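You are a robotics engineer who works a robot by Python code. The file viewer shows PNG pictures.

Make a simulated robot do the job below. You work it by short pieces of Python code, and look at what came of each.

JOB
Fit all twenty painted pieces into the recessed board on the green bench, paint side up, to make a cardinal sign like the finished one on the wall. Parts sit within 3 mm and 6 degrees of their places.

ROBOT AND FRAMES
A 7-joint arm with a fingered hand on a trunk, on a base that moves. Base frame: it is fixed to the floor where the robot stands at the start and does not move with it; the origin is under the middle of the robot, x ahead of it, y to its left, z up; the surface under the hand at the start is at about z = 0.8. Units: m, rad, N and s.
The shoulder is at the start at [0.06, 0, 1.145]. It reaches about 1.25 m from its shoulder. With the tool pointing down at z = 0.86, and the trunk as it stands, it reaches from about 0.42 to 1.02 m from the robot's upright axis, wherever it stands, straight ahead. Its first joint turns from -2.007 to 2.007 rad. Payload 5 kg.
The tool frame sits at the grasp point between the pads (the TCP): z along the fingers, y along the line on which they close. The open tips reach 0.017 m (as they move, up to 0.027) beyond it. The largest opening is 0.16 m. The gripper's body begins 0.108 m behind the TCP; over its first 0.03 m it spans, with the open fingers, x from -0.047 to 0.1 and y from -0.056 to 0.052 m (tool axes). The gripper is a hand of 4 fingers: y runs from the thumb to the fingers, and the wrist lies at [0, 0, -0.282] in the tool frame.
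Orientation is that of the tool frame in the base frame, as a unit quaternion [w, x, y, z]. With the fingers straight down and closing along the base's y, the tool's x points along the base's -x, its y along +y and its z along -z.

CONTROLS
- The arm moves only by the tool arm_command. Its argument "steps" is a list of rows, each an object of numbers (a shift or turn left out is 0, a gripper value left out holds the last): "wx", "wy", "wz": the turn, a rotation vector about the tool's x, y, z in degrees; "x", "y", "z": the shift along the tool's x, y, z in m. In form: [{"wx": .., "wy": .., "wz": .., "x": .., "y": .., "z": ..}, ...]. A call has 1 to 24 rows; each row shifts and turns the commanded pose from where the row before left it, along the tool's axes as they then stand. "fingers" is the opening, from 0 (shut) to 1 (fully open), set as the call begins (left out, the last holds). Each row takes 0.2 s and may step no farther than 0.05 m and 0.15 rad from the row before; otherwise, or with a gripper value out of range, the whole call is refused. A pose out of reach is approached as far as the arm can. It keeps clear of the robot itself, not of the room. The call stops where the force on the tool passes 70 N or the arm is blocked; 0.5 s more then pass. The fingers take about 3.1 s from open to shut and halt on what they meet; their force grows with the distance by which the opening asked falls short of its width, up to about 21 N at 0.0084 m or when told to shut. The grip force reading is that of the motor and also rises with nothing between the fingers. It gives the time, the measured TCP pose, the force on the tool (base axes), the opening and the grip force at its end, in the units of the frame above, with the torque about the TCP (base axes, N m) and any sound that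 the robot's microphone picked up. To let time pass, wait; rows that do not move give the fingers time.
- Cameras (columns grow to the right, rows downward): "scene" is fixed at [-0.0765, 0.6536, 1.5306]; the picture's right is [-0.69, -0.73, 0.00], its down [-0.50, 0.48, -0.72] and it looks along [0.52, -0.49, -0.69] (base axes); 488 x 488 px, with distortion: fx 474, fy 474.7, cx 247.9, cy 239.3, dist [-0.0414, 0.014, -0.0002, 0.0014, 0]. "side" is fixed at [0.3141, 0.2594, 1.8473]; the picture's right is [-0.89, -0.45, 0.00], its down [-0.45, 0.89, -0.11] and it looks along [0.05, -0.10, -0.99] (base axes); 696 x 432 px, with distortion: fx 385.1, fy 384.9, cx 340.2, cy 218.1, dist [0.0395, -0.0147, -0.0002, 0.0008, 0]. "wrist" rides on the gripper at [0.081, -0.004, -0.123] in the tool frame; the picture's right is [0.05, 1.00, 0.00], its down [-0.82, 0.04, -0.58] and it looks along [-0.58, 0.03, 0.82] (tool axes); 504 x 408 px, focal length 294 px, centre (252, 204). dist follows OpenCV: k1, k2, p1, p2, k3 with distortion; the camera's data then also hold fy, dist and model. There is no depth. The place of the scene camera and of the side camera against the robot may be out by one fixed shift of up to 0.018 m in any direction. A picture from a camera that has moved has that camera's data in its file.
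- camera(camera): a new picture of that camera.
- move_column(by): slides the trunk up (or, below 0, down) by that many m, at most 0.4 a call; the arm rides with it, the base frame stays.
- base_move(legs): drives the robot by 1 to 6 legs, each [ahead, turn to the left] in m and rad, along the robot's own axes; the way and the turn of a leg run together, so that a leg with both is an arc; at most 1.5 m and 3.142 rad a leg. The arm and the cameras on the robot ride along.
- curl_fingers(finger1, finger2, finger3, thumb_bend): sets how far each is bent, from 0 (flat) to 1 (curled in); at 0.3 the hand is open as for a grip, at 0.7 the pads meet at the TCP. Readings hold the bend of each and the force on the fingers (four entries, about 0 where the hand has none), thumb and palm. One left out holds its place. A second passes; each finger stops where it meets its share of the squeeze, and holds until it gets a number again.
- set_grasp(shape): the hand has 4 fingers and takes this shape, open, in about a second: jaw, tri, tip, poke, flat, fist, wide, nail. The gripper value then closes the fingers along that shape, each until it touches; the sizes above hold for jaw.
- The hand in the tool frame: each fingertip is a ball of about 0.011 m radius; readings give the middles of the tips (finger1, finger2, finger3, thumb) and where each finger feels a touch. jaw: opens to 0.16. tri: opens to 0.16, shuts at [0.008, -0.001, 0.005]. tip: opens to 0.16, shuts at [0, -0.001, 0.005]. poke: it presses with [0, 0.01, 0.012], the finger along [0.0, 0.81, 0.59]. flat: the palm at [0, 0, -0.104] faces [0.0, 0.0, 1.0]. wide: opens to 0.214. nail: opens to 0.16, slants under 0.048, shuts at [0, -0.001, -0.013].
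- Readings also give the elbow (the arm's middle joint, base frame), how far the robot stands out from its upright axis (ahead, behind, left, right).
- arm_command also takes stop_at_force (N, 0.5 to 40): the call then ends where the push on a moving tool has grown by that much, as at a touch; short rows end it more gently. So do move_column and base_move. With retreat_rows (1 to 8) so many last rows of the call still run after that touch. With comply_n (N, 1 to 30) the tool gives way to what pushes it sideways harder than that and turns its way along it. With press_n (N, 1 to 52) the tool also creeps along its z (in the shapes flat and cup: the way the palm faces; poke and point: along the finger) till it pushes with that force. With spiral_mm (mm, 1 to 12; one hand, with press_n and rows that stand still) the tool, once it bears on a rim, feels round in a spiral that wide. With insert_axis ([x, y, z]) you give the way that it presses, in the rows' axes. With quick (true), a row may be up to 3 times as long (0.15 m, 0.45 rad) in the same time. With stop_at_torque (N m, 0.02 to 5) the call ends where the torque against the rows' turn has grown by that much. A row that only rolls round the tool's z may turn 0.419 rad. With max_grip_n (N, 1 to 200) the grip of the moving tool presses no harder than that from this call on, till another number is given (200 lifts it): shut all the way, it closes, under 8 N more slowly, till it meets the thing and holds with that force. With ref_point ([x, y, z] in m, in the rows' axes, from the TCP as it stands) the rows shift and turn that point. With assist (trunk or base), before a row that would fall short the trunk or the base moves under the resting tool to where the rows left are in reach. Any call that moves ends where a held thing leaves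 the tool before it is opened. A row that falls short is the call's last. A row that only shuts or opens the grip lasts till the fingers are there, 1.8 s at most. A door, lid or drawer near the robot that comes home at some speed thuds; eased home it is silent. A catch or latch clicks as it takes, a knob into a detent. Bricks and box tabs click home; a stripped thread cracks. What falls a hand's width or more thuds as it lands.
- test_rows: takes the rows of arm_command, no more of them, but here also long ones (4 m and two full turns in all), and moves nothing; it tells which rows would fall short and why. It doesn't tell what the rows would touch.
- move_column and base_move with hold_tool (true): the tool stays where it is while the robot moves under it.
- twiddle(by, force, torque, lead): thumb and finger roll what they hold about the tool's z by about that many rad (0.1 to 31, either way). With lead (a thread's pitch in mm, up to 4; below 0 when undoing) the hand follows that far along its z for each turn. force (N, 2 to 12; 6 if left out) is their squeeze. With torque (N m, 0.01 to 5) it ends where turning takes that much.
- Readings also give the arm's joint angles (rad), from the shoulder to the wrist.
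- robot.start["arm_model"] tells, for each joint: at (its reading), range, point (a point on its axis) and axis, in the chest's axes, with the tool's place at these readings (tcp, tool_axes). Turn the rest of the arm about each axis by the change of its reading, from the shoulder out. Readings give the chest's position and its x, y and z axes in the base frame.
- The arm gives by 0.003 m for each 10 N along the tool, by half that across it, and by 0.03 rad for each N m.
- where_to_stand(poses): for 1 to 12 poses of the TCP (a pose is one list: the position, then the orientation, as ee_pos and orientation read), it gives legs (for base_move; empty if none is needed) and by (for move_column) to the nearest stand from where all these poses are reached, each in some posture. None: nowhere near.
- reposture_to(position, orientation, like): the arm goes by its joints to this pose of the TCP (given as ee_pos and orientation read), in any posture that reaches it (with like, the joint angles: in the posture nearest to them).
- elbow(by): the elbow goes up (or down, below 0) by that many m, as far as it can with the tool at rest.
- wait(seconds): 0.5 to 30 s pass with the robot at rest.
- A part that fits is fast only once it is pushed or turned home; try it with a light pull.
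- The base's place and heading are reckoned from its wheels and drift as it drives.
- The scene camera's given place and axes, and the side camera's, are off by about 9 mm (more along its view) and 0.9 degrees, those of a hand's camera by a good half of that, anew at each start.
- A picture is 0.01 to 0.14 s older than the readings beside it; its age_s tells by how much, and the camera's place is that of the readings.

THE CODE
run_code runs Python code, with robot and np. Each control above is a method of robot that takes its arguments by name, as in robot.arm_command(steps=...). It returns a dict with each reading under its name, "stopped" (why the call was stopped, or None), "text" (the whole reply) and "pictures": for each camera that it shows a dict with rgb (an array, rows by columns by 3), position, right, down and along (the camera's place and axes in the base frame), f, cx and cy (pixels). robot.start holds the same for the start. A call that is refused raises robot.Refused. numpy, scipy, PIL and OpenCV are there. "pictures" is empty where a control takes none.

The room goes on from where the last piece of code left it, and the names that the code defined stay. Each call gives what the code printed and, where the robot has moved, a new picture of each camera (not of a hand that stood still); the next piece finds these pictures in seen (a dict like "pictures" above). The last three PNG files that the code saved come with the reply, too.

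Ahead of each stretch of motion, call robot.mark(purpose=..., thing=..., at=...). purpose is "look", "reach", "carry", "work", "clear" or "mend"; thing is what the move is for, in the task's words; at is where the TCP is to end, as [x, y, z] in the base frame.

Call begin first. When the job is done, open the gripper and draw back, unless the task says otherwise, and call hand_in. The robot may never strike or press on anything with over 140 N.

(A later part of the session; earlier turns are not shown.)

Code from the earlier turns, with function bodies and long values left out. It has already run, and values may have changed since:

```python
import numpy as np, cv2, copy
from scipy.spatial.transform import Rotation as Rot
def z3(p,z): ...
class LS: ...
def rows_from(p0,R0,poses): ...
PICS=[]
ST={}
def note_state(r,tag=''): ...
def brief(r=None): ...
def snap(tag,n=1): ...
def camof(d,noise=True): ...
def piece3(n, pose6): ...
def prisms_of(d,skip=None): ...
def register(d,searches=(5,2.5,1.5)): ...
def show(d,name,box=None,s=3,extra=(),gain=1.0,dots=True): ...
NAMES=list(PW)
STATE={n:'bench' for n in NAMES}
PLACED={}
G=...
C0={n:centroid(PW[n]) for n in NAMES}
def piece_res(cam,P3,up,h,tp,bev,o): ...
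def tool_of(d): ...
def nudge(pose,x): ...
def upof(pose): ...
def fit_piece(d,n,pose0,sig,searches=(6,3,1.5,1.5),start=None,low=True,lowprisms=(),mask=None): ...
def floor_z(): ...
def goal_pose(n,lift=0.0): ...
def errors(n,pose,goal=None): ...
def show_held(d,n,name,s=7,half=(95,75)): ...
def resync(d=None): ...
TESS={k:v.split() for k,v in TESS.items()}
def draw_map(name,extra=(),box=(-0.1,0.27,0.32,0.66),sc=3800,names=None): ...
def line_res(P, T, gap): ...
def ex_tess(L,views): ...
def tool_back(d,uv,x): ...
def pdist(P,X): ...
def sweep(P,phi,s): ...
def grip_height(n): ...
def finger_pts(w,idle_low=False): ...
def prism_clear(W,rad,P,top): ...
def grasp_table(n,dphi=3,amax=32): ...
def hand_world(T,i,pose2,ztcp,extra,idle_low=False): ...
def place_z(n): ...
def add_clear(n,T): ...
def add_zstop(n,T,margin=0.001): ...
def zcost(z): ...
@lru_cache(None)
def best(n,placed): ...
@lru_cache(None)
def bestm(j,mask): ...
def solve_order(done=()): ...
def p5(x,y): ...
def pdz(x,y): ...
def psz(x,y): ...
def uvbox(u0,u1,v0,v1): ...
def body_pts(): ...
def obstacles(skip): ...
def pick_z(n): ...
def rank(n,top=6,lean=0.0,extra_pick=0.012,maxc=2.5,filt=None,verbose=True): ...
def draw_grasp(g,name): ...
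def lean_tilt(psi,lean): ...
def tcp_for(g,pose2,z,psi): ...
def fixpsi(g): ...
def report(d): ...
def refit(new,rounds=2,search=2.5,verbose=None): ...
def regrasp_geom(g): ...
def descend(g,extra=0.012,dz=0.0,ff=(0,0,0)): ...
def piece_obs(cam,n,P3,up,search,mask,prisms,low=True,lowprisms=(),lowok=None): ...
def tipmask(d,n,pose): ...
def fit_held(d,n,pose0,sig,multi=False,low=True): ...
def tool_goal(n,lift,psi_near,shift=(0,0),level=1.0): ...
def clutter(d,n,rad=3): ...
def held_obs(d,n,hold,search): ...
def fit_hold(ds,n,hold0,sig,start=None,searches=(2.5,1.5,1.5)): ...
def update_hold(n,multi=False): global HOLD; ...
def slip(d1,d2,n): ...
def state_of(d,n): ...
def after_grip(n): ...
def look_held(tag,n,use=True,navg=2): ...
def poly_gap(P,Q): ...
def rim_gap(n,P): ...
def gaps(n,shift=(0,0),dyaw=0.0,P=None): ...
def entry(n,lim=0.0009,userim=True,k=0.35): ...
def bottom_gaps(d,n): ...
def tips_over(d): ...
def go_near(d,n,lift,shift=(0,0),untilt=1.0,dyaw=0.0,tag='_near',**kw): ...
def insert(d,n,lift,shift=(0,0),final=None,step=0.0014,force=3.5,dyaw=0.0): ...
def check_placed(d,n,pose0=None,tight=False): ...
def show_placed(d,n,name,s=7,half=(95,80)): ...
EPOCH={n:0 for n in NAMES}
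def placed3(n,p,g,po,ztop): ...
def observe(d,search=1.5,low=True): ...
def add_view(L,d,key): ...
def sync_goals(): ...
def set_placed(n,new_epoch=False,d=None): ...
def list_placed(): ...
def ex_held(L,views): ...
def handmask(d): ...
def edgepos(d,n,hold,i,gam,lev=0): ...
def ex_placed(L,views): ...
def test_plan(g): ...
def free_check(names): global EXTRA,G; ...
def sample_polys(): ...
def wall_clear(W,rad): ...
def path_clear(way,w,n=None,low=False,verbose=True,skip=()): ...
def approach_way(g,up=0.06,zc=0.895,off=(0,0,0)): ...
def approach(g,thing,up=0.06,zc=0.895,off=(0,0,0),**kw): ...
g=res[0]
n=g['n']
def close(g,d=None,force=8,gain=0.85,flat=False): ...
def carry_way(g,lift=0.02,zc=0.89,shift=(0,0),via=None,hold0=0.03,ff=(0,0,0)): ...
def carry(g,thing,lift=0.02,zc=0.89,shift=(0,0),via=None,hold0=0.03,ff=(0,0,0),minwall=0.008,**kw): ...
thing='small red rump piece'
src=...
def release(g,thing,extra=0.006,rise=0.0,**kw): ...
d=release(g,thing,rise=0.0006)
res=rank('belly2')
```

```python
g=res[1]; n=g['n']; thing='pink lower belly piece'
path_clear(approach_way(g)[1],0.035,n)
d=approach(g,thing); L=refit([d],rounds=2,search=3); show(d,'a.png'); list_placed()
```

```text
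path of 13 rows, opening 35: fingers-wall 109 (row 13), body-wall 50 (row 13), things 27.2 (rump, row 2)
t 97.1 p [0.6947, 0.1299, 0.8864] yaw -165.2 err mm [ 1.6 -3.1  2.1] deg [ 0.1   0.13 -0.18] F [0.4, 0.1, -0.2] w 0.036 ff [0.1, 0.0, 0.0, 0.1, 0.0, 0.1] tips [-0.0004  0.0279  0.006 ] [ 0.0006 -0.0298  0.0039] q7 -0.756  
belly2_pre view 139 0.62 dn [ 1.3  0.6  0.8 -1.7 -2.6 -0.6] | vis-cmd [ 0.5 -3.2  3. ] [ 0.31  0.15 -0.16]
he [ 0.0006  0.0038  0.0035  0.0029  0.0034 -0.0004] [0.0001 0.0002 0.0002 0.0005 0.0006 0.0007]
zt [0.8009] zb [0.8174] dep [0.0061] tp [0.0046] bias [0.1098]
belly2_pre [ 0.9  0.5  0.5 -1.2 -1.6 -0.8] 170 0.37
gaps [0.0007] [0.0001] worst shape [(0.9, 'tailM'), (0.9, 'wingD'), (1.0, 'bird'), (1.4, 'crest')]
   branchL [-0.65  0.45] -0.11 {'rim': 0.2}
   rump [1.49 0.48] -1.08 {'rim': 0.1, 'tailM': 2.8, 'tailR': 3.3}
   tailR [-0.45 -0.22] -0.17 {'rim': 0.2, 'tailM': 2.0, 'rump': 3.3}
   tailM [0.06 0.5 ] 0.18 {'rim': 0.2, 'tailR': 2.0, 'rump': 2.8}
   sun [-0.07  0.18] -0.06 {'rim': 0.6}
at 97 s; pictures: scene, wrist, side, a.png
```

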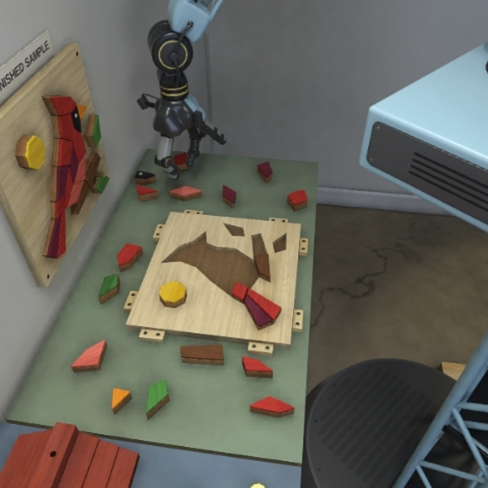

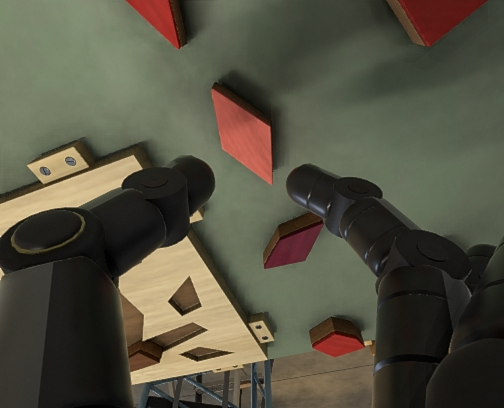

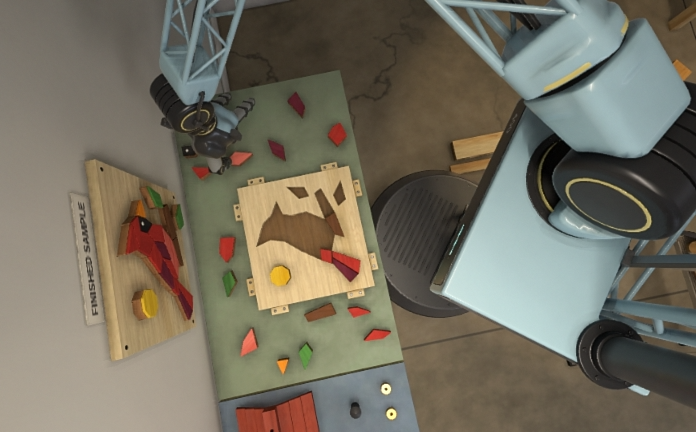

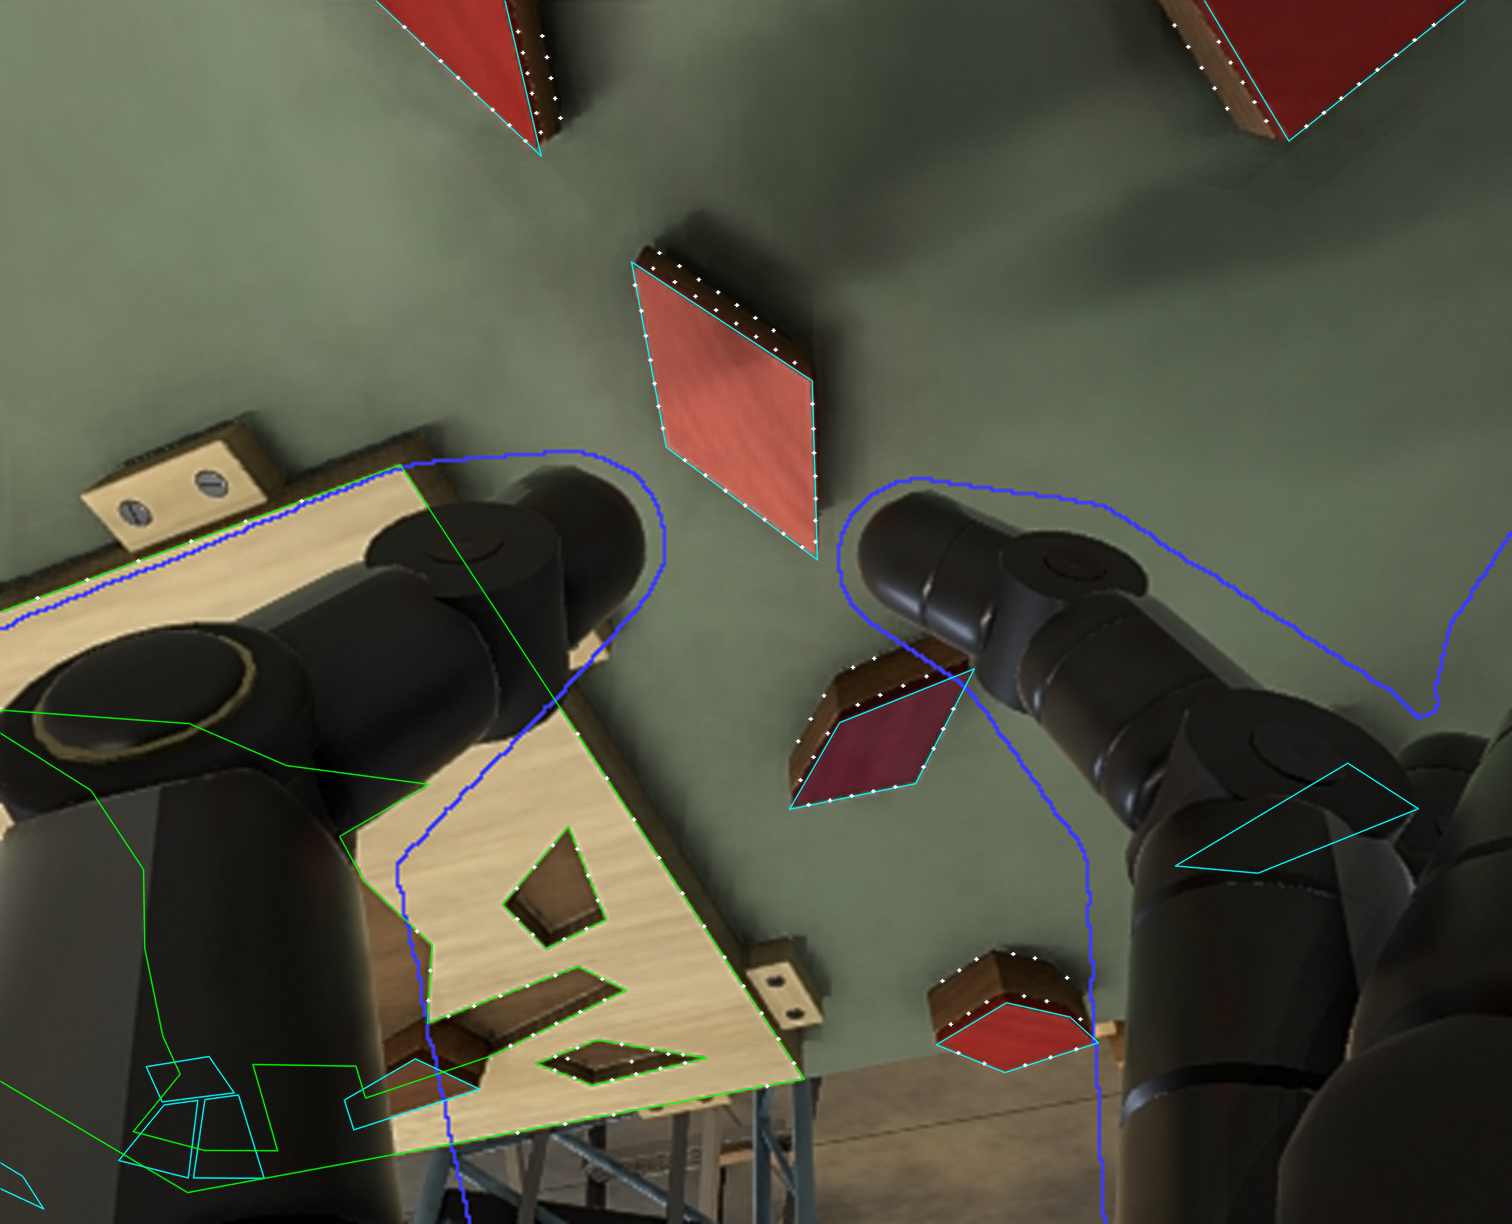

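```python
def auto_ff(d,k=0.7):
    e=tool_of(d)[0]-d['cp']; f=-k*e; f[2]=-max(0.0010,0.6*e[2]); return f
d=descend(g,extra=0.012,ff=auto_ff(d)); L=refit([d],rounds=1); show(d,'a.png',(100,60,420,300),4,gain=1.5)
```

```text
pinch: w 35.2 angle 14 com 4.2
t 98.7 p [0.6933, 0.1356, 0.8252] yaw -165.2 err mm [ 0.6 -1.   3. ] deg [ 0.11  0.01 -0.18] F [-0.1, 0.5, 0.0] w 0.0476 ff [0.0, 0.0, 0.0, 0.0, 0.0, 0.0] tips [0.0005 0.0338 0.006 ] [ 0.     -0.036   0.0036] q7 -0.709  
belly2_low view 109 0.56 dn [ 0.3 -0.1 -0.6  0.6 -2.3 -1.4] | vis-cmd [ 0.2 -1.5  2.2] [ 0.24 -0.07 -0.15]
   off the wanted grasp (tool axes) mm [-0.1 -0.6 -0.3]
he [ 0.0006  0.0038  0.0035  0.0029  0.0034 -0.0005] [0.0001 0.0002 0.0002 0.0005 0.0006 0.0007]
zt [0.8009] zb [0.8174] dep [0.0061] tp [0.0046] bias [0.1205]
belly2_low [ 0.2 -0.1 -0.6  0.5 -1.7 -1.3] 147 0.49
gaps [0.0007] [0.0001] worst shape [(0.9, 'wingD'), (0.9, 'wingM'), (1.0, 'bird'), (1.4, 'crest')]
at 99 s; pictures: scene, wrist, side, a.png
```

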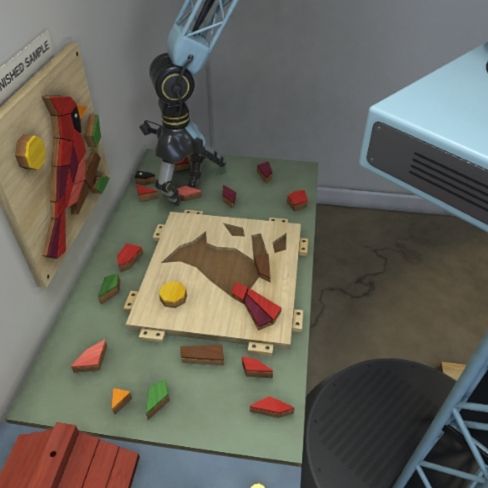

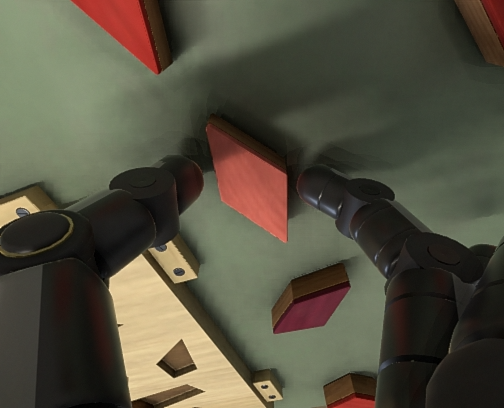

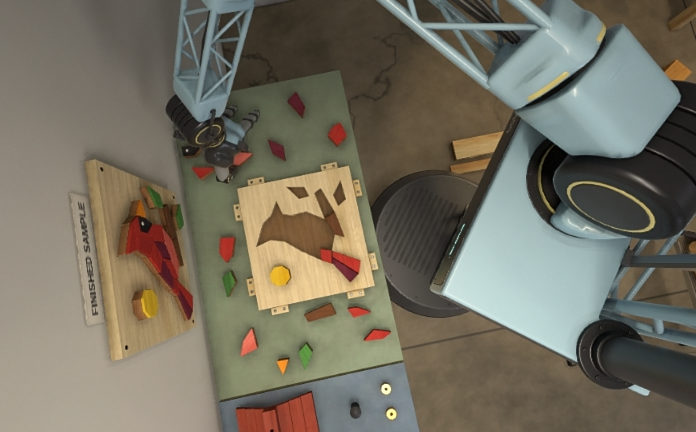

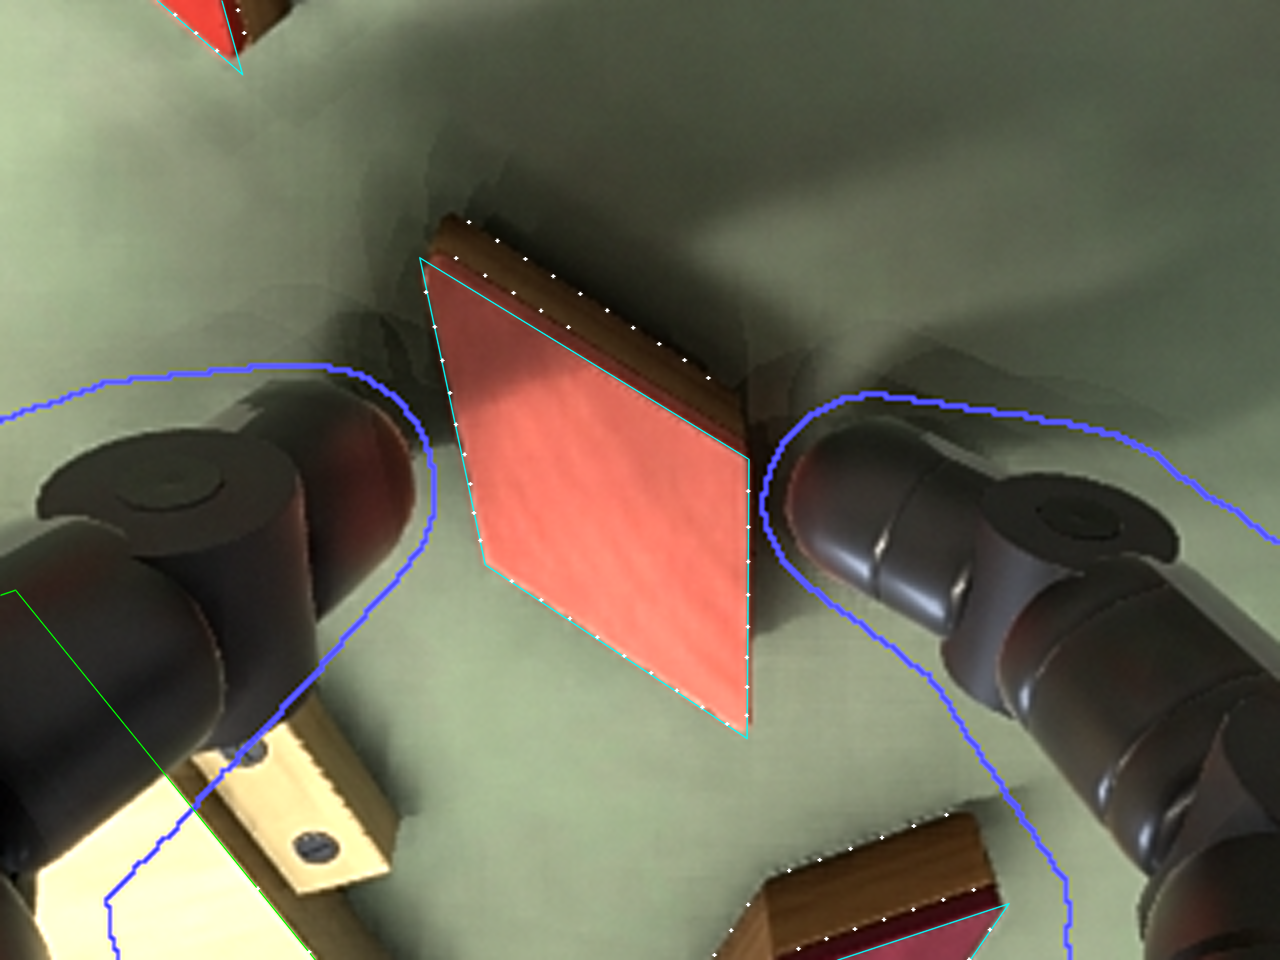

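```python
d=close(g); show_held(d,n,'a.png'); sh=entry(n)
```

```text
pinch: w 35.2 angle 14 com 4.2
   correction (tool axes) [0.1 0.6 0.4]
t 100.4 p [0.6939, 0.1342, 0.8219] yaw -165.2 err mm [ 0.9 -2.   0.1] deg [ 0.11  0.01 -0.18] F [0.7, -0.6, 0.2] w 0.0307 ff [0.0, 6.9, 0.0, 0.0, 6.8, 0.0] tips [0.0002 0.0263 0.0059] [-0.0001 -0.0277  0.0044] q7 -0.709  
    touch [None, [-0.0009, 0.0169, 0.0063], None, [0.0023, -0.0182, 0.0036]]
   bend [0.14, 0.63, 0.14, 0.62]
belly2_grip view 78 0.26 dn [ 0.4  1.6  0.8 -0.2 -0.5  0.2] | vis-cmd [ 0.2 -2.3  1.4] [ 0.22 -0.08 -0.14]
   hold: n [33] med [0.35] shift [ 0.4 -0.1  0.1] turn [ 1.5 -1.9  1. ] sig [0.2 0.1 0.2] [0.4 0.3 0.1]
   entry shift [0.9 0.5] {'rim': 1.8, 'branchL': 2.17, 'tailR': 3.71, 'rump': 2.18} at goal {'rim': 0.79, 'branchL': 1.28, 'tailR': 3.05, 'rump': 2.69}
at 100 s; pictures: scene, wrist, side, a.png
```

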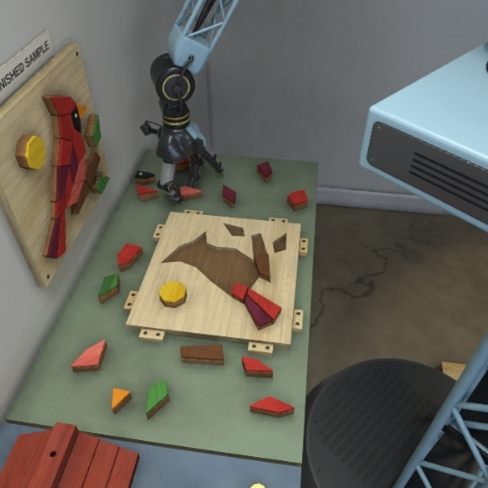

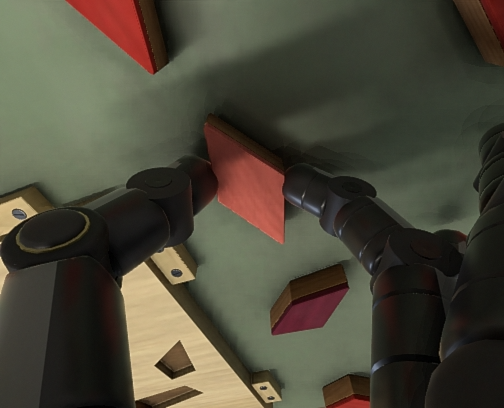

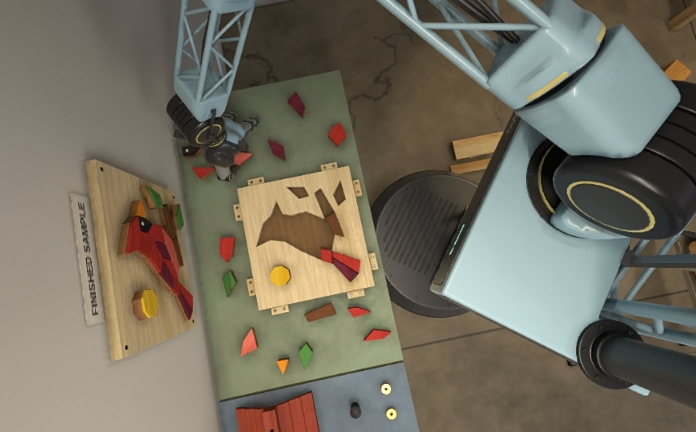

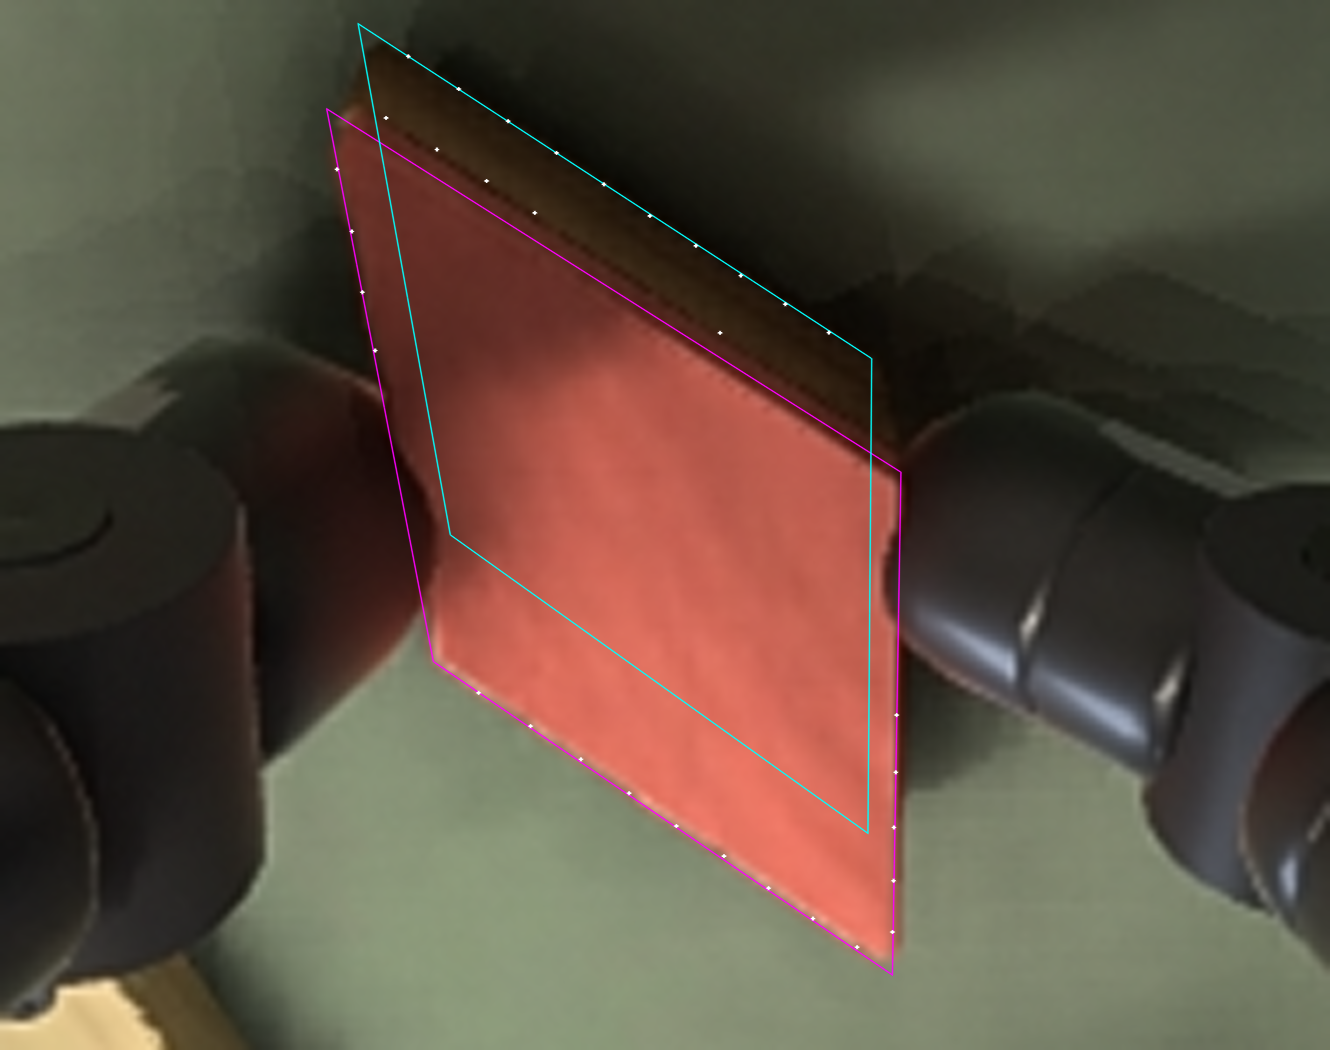

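```python
d=carry(g,thing,lift=0.026,shift=sh); L=refit([d],rounds=1); update_hold(n); state_of(d,n); show_held(d,n,'a.png',s=6,half=(110,90))
```

```text
path of 16 rows, opening 35: fingers-wall 107 (row 1), body-wall 47 (row 3), things 15.1 (branchL, row 16)
t 104.2 p [0.3811, 0.211, 0.8591] yaw -82.6 err mm [-0.7 -1.2 -0.8] deg [ 0.12  0.04 -0.39] F [0.0, 0.3, -0.5] w 0.0302 ff [0.0, 6.8, 0.1, 0.1, 6.8, 0.1] tips [0.0003 0.0246 0.0052] [-0.0001 -0.0277  0.0044] q7 -0.812  
    touch [None, [-0.001, 0.0169, 0.0057], None, [0.0017, -0.0173, 0.0049]]
   bend [0.27, 0.63, 0.24, 0.62]
belly2_hover view 183 0.81 dn [-1.2  0.3 -1.  -0.3 -0.2  0. ] | vis-cmd [-1.2 -1.5  0.3] [ 0.09 -0.05 -0.49]
   last picture alone: n [32] med [0.56] shift [-0.34  0.33  0.15] turn [-0.1  1.   0.3]
   hold: n [33, 32] med [0.61, 0.84] shift [ 0.2 -0.1  0.3] turn [ 1.  -1.5  1. ] sig [0.1 0.  0.2] [0.4 0.3 0.1]
   OFF mm [-0.03 -1.06] yaw -0.49 tilt [ 0.6 -0.5] height 26.1 | view sig [0.13 0.08 0.04]
he [ 0.0006  0.0038  0.0034  0.0029  0.0034 -0.0005] [0.0001 0.0002 0.0002 0.0005 0.0006 0.0007]
zt [0.8009] zb [0.8174] dep [0.0061] tp [0.0046] bias [0.1292]
belly2_hover [-1.1  0.2 -1.  -0.7 -0.2 -0.2] 191 0.47
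gaps [0.0007] [0.0001] worst shape [(0.9, 'wingD'), (0.9, 'wingM'), (1.0, 'bird'), (1.4, 'crest')]
   hold: n [35, 32] med [0.59, 0.72] shift [ 0.2 -0.1  0.3] turn [ 0.9 -1.6  1. ] sig [0.1 0.  0.2] [0.4 0.3 0.1]
   OFF mm [-0.02 -1.04] yaw -0.47 tilt [ 0.5 -0.5] height 26.0 | view sig [0.13 0.08 0.04]
at 104 s; pictures: scene, wrist, side, a.png
```

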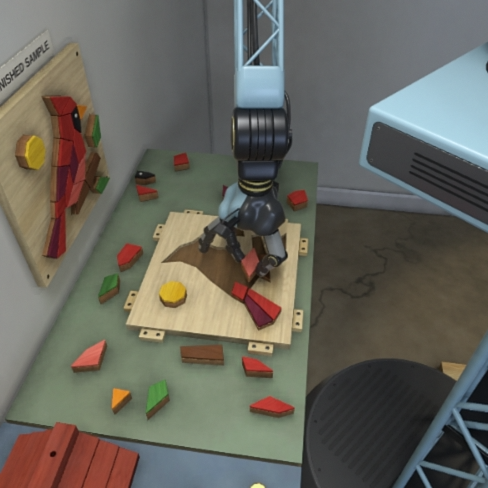

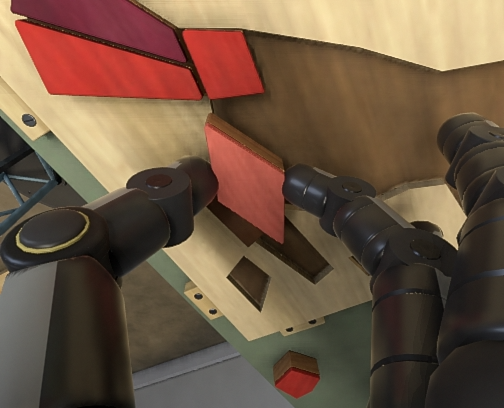

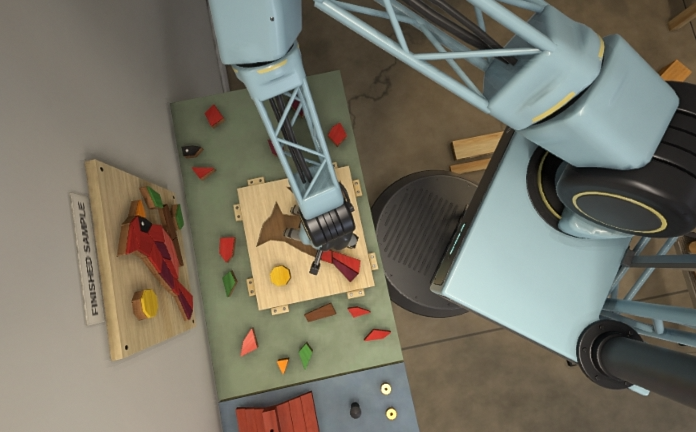

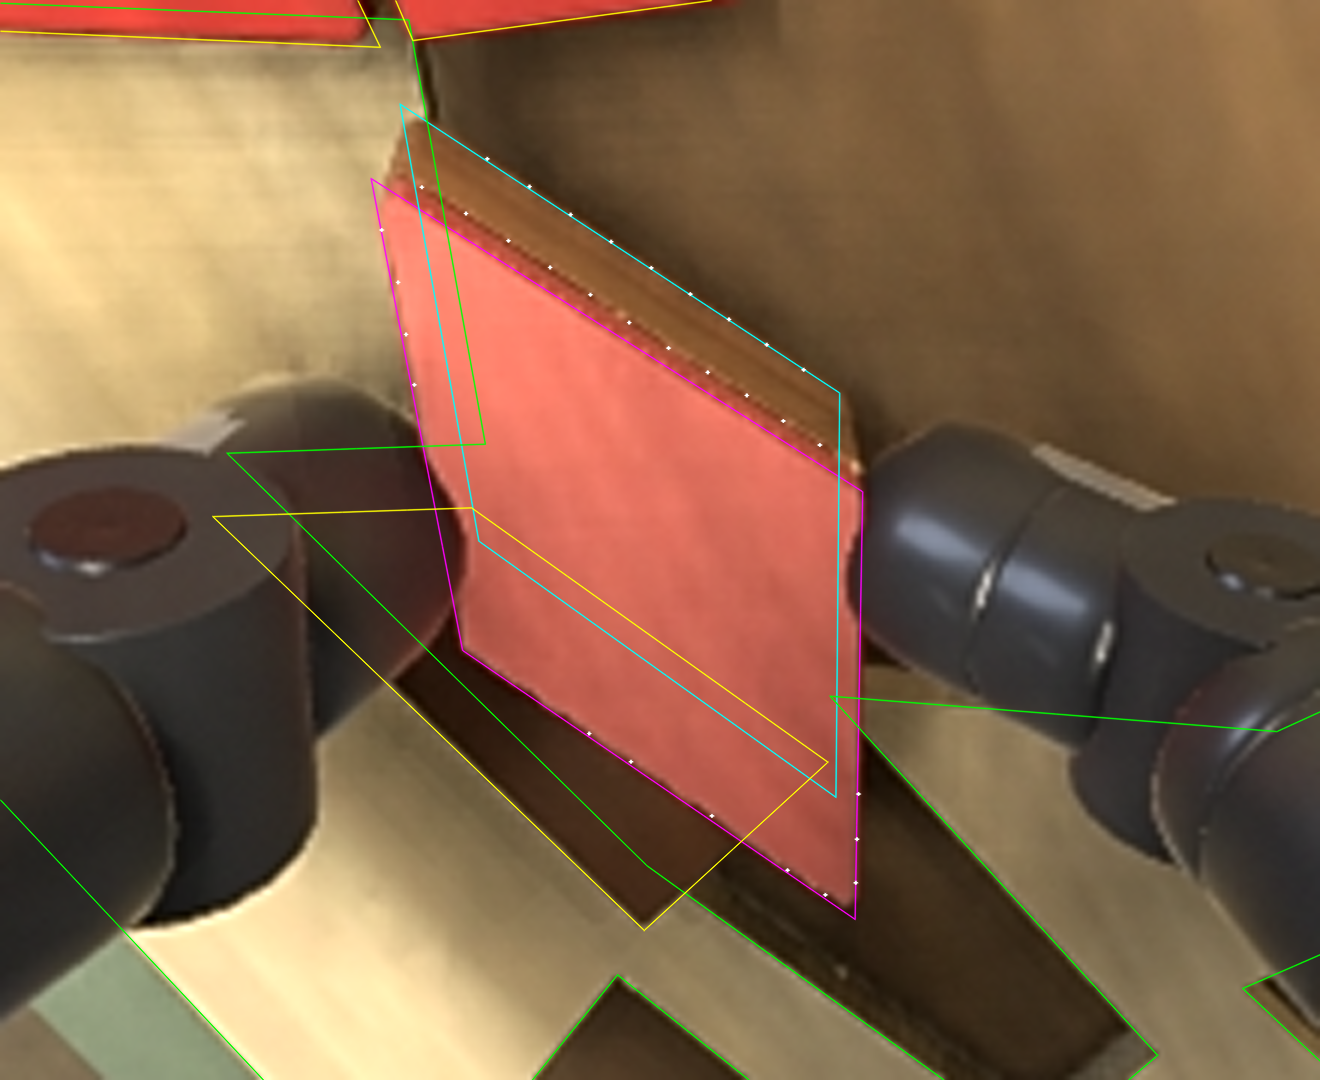

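```python
show(d,'a.png',(0,0,320,130),5); list_placed()
for k in ('rump','tailR'):
    ps,o,info=fit_piece(d,k,PLACED[k],[.002,.002,.002,.04,.04,.04],searches=(4,2.5,1.5,1.5),low=False); e,yw,tl,hz=errors(k,ps); print(k,info['n'],round(info['med'],2),np.round(e,2),round(yw,2),np.round(tl,1),round(hz,1))
```

```text
branchL [-0.61  0.41] -0.08 {'rim': 0.2}
   rump [1.49 0.29] -1.98 {'rim': -0.1, 'tailM': 2.8, 'tailR': 3.0}
   tailR [-0.25 -0.4 ] -0.07 {'rim': 0.4, 'tailM': 2.3, 'rump': 3.0}
   tailM [0.08 0.56] 0.18 {'rim': 0.1, 'tailR': 2.3, 'rump': 2.8}
   sun [-0.01  0.18] -0.09 {'rim': 0.6}
rump 22 0.3 [1.84 0.3 ] -1.91 [-1.  -1.2] 1.2
tailR 52 0.29 [ 0.83 -0.21] 0.58 [-0.6 -2.5] 1.9
at 104 s; pictures: a.png
```

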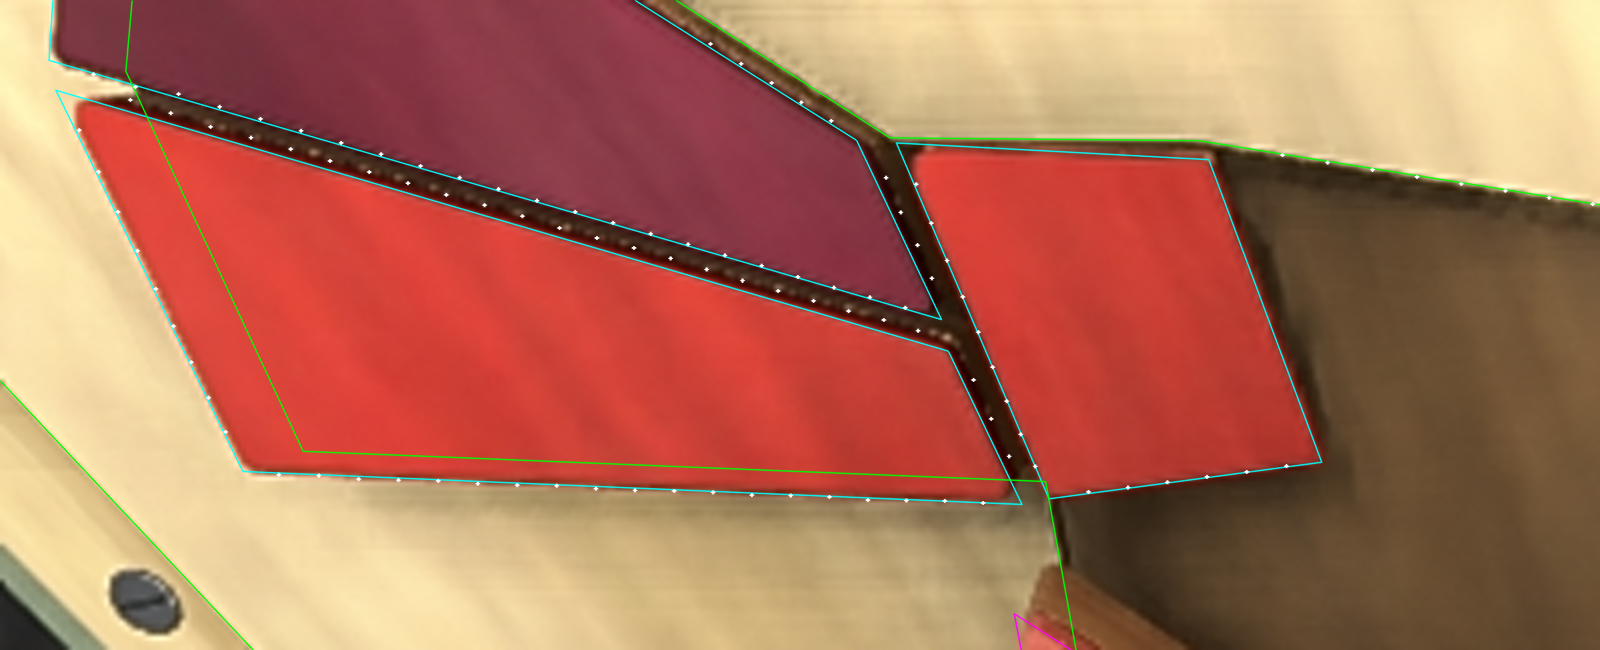

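```python
src='''
def multi_check(n,shape=0.0004,views=None,verbose=True):
    vs=[v for v in (PICS if views is None else views) if v.get('state',{}).get(n)=='placed' and 'mask' in v and v.get('epoch',EPOCH)[n]==EPOCH[n] and 'dn' in v]
    pose0=PLACED[n]; h=G['h'+n+'_'][0]; x=np.zeros(6); dv=np.zeros(G[n].size)
    def P3of(x,dv):
        ps=nudge(pose0,x); return z3(G[n]+dv.reshape(-1,2)-C0[n],0)@Rot.from_rotvec(ps[3:]).as_matrix().T+ps[:3],upof(ps)
    for s in (3,2,1.5):
        L=LS(); L.p['x']=x; L.p['dv']=dv; L.prior('x',np.zeros(6),[.003,.003,.003,.08,.08,.08]); L.prior('dv',np.zeros(G[n].size),[shape]*G[n].size); fs=[]
        for v in vs:
            cam=camof(v); P3,upv=P3of(x,dv); o=piece_obs(cam,n,P3,upv,s,v['mask'],prisms_of(v,n),False)
            if len(o)<5: continue
            def f(x,dv,cam=cam,o=o): P3,upv=P3of(x,dv); return piece_res(cam,P3,upv,h,G['tp'][0],G['bev'][0],o)/1.5
            L.add(['x','dv'],f); fs.append((v['tag'],f))
        if not fs: print(n,'no views'); return None
        L.solve(6,c=1.5); x=L.p['x']; dv=L.p['dv']
    ps=nudge(pose0,x); e,yw,tl,hz=errors(n,ps); sg=L.sig('x'); B=P3of(x,dv)[0]-upof(ps)*h
    if verbose: print('%-9s'%n,'views',len(fs),'off',np.round(e,2),'yaw %.1f'%yw,'tilt',np.round(tl,1),'+-',np.round(np.degrees(sg[3:5]),1),'height %.1f+-%.1f'%(hz,sg[2]*1000),'corners',np.round((B[:,2]-floor_z())*1000,1),'med %.2f'%np.median(np.abs(np.concatenate([f(x,dv) for t,f in fs]))))
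    return ps
'''
open('lib23.py','w').write(src); exec(src)
for k in PLACED: multi_check(k)
```

```text
sun       views 2 off [0.6  0.54] yaw 0.7 tilt [ 1.2 -0.6] +- [1.  0.7] height -0.4+-0.3 corners [-0.3  0.1  0.3  0.1 -0.3 -0.7 -0.9 -0.7] med 0.41
branchL   views 13 off [-0.76  0.24] yaw -0.2 tilt [-0.1 -0.1] +- [0.7 0.5] height -0.2+-0.2 corners [-0.2 -0.2 -0.1 -0.1] med 0.48
tailM     views 10 off [0.14 0.69] yaw -0.0 tilt [ 0.9 -0.1] +- [0.6 0.2] height -0.1+-0.1 corners [-0.2 -0.2 -0.   0.2] med 0.42
tailR     views 6 off [-0.29 -0.24] yaw -0.0 tilt [ 0.5 -0.1] +- [0.4 0.1] height 0.3+-0.1 corners [0.4 0.4 0.1 0.3] med 0.37
rump      views 2 off [1.16 0.11] yaw -1.8 tilt [-0.7  1.2] +- [0.9 0.6] height -0.1+-0.1 corners [ 0.2 -0.5 -0.4  0.2] med 0.21
at 104 s; pictures: none, as the robot has not moved
```

```python
sh=np.array([0.0007,0.0005]); d=go_near(PICS[-1],n,0.0085,sh,untilt=0.5,stop_at_force=4); show_held(d,n,'a.png',s=6,half=(110,90))
```

```text
t 105.6 p [0.3835, 0.2123, 0.8438] yaw -82.2 err mm [ 0.9 -1.5  1.4] deg [ 0.29 -0.16 -0.38] F [0.3, -0.5, 0.5] w 0.0302 ff [0.0, 6.8, 0.1, 0.0, 6.7, 0.0] tips [0.0003 0.0246 0.0052] [-0.0001 -0.0277  0.0044] q7 -0.812  
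    touch [None, [-0.0017, 0.0164, 0.0062], None, [0.002, -0.0176, 0.0035]]
belly2_near view 205 0.41 dn [ 0.6  1.4 -0.5 -0.7  0.2 -1.2] | vis-cmd [-0.1 -0.7  1.6] [ 0.32 -0.27 -0.47]
   last picture alone: n [24] med [0.57] shift [-0.33  0.26  0.03] turn [-0.1  0.4  0.2]
   hold: n [34, 32, 23] med [0.78, 0.78, 0.67] shift [ 0.1 -0.1  0.3] turn [ 0.6 -1.4  1. ] sig [0.1 0.  0.2] [0.4 0.2 0.1]
   OFF mm [1.93 1.39] yaw 0.03 tilt [ 0.7 -0.8] height 9.8 | view sig [0.09 0.07 0.04]
   gaps of the bottom {'rim': 2.92, 'branchL': 3.46, 'rump': 1.61}
   tips over the board (finger, thumb) [10.1, 7.8]
at 106 s; pictures: scene, wrist, side, a.png
```

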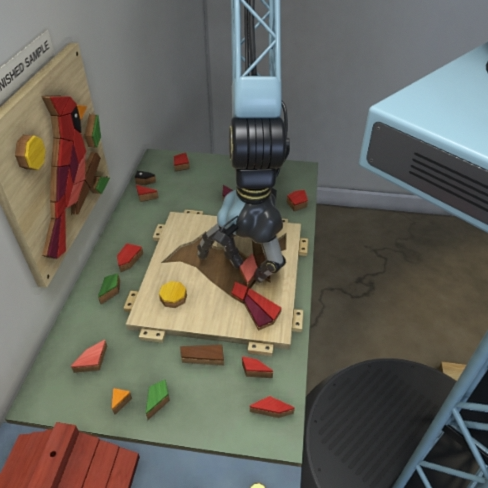

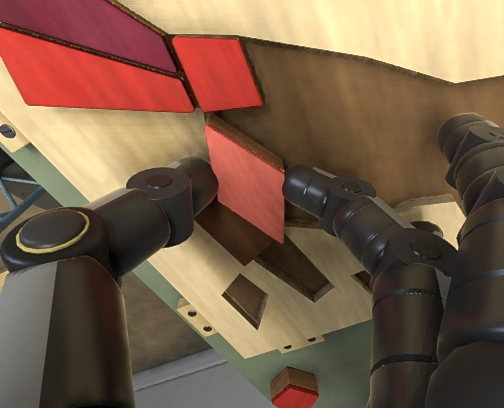

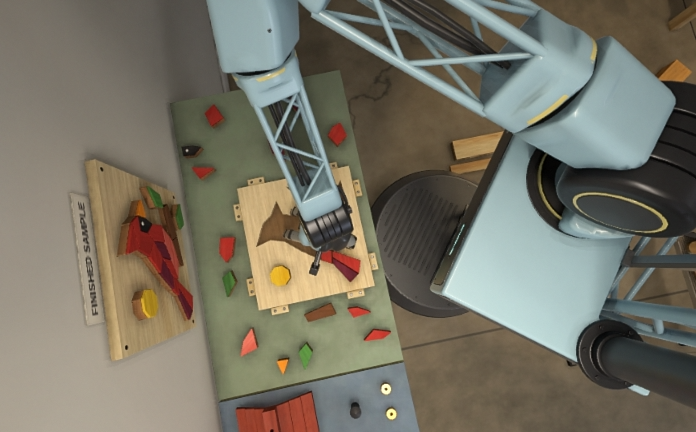

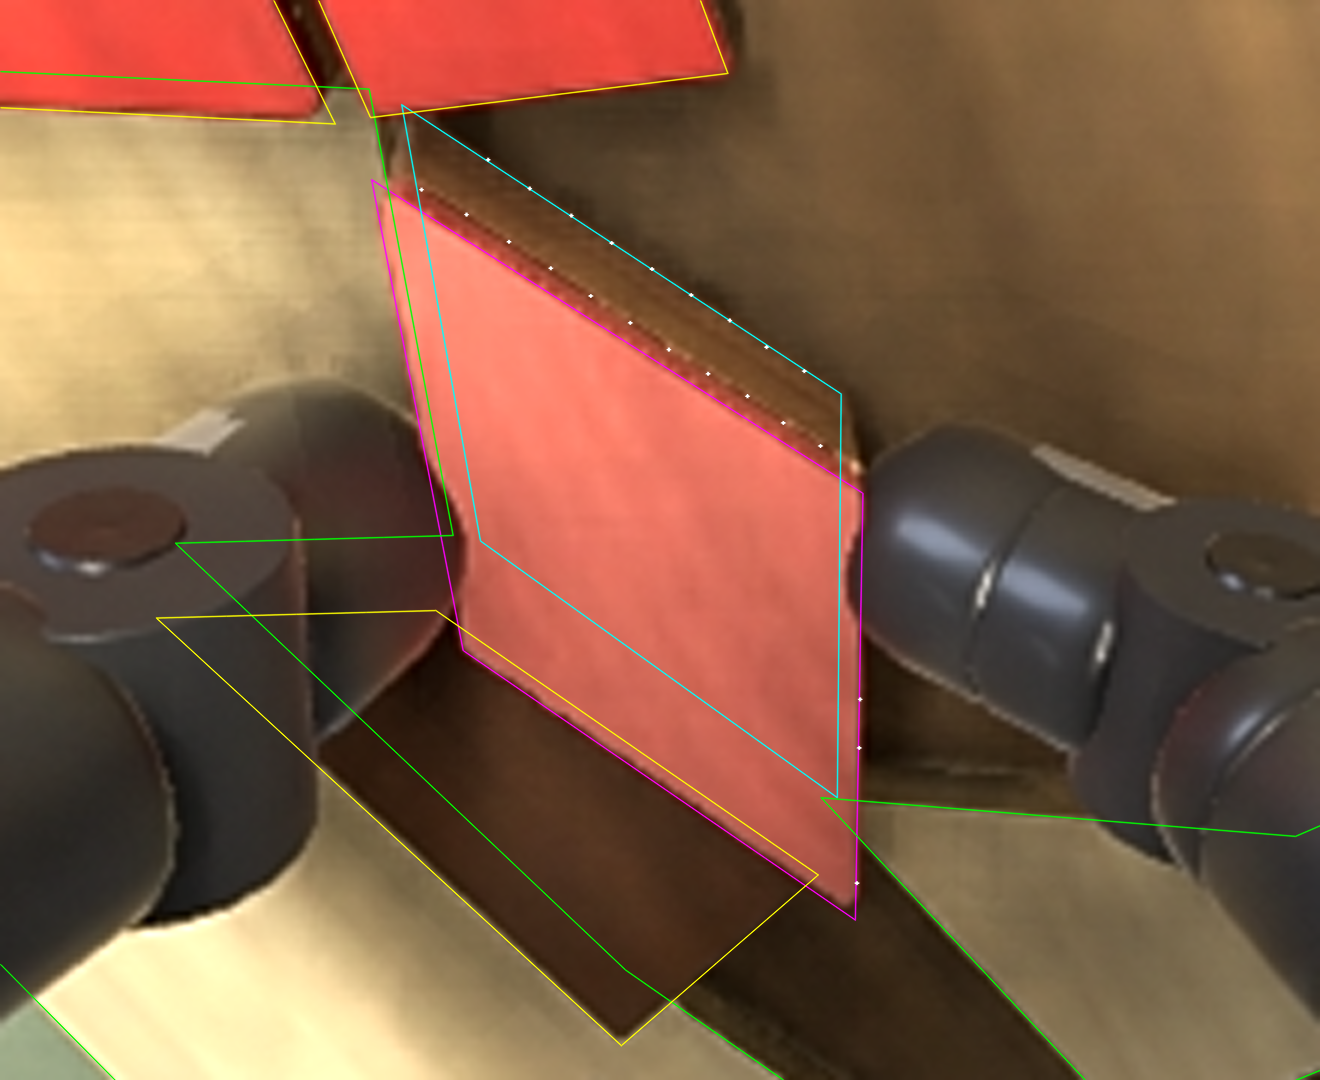

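```python
d=insert(PICS[-1],n,0.0022,(0.0004,0.0003),final=(-0.0002,-0.0001)); show_held(d,n,'a.png',s=6,half=(110,90))
```

```text
t 107.7 p [0.3805, 0.2114, 0.8365] yaw -82.2 err mm [ 0.  -0.9  1.7] deg [ 0.36 -0.07 -0.43] F [0.2, -0.5, 0.6] w 0.0302 ff [0.1, 7.0, 0.0, 0.0, 7.9, 0.1] tips [-0.001   0.0259  0.0055] [-0.0001 -0.0277  0.0044] q7 -0.801 STOP: stopped in row 8: the force on the tool changed by as much as was asked; the commanded pose now lies on the row's line, as far along as the tool got
    touch [None, [-0.0011, 0.0184, 0.0057], None, [0.0003, -0.0188, 0.0062]]
   mean force None
belly2_in view 214 0.43 dn [ 0.8 -1.6 -0.3 -0.9  0.4  1. ] | vis-cmd [-0.8 -0.1  2.3] [ 0.29 -0.22 -0.44]
   last picture alone: n [20] med [0.35] shift [-0.31  0.36  0.02] turn [ 0.  -0.   0.2]
   OFF mm [-0.91  0.44] yaw 0.03 tilt [ 0.7 -0.7] height 2.9 | view sig [0.08 0.07 0.04]
   gaps of the bottom {'rim': 0.03, 'branchL': 1.21, 'tailR': 1.77, 'rump': 2.41}
   tips over the board (finger, thumb) [2.9, 1.0]
at 108 s; pictures: scene, wrist, side, a.png
```

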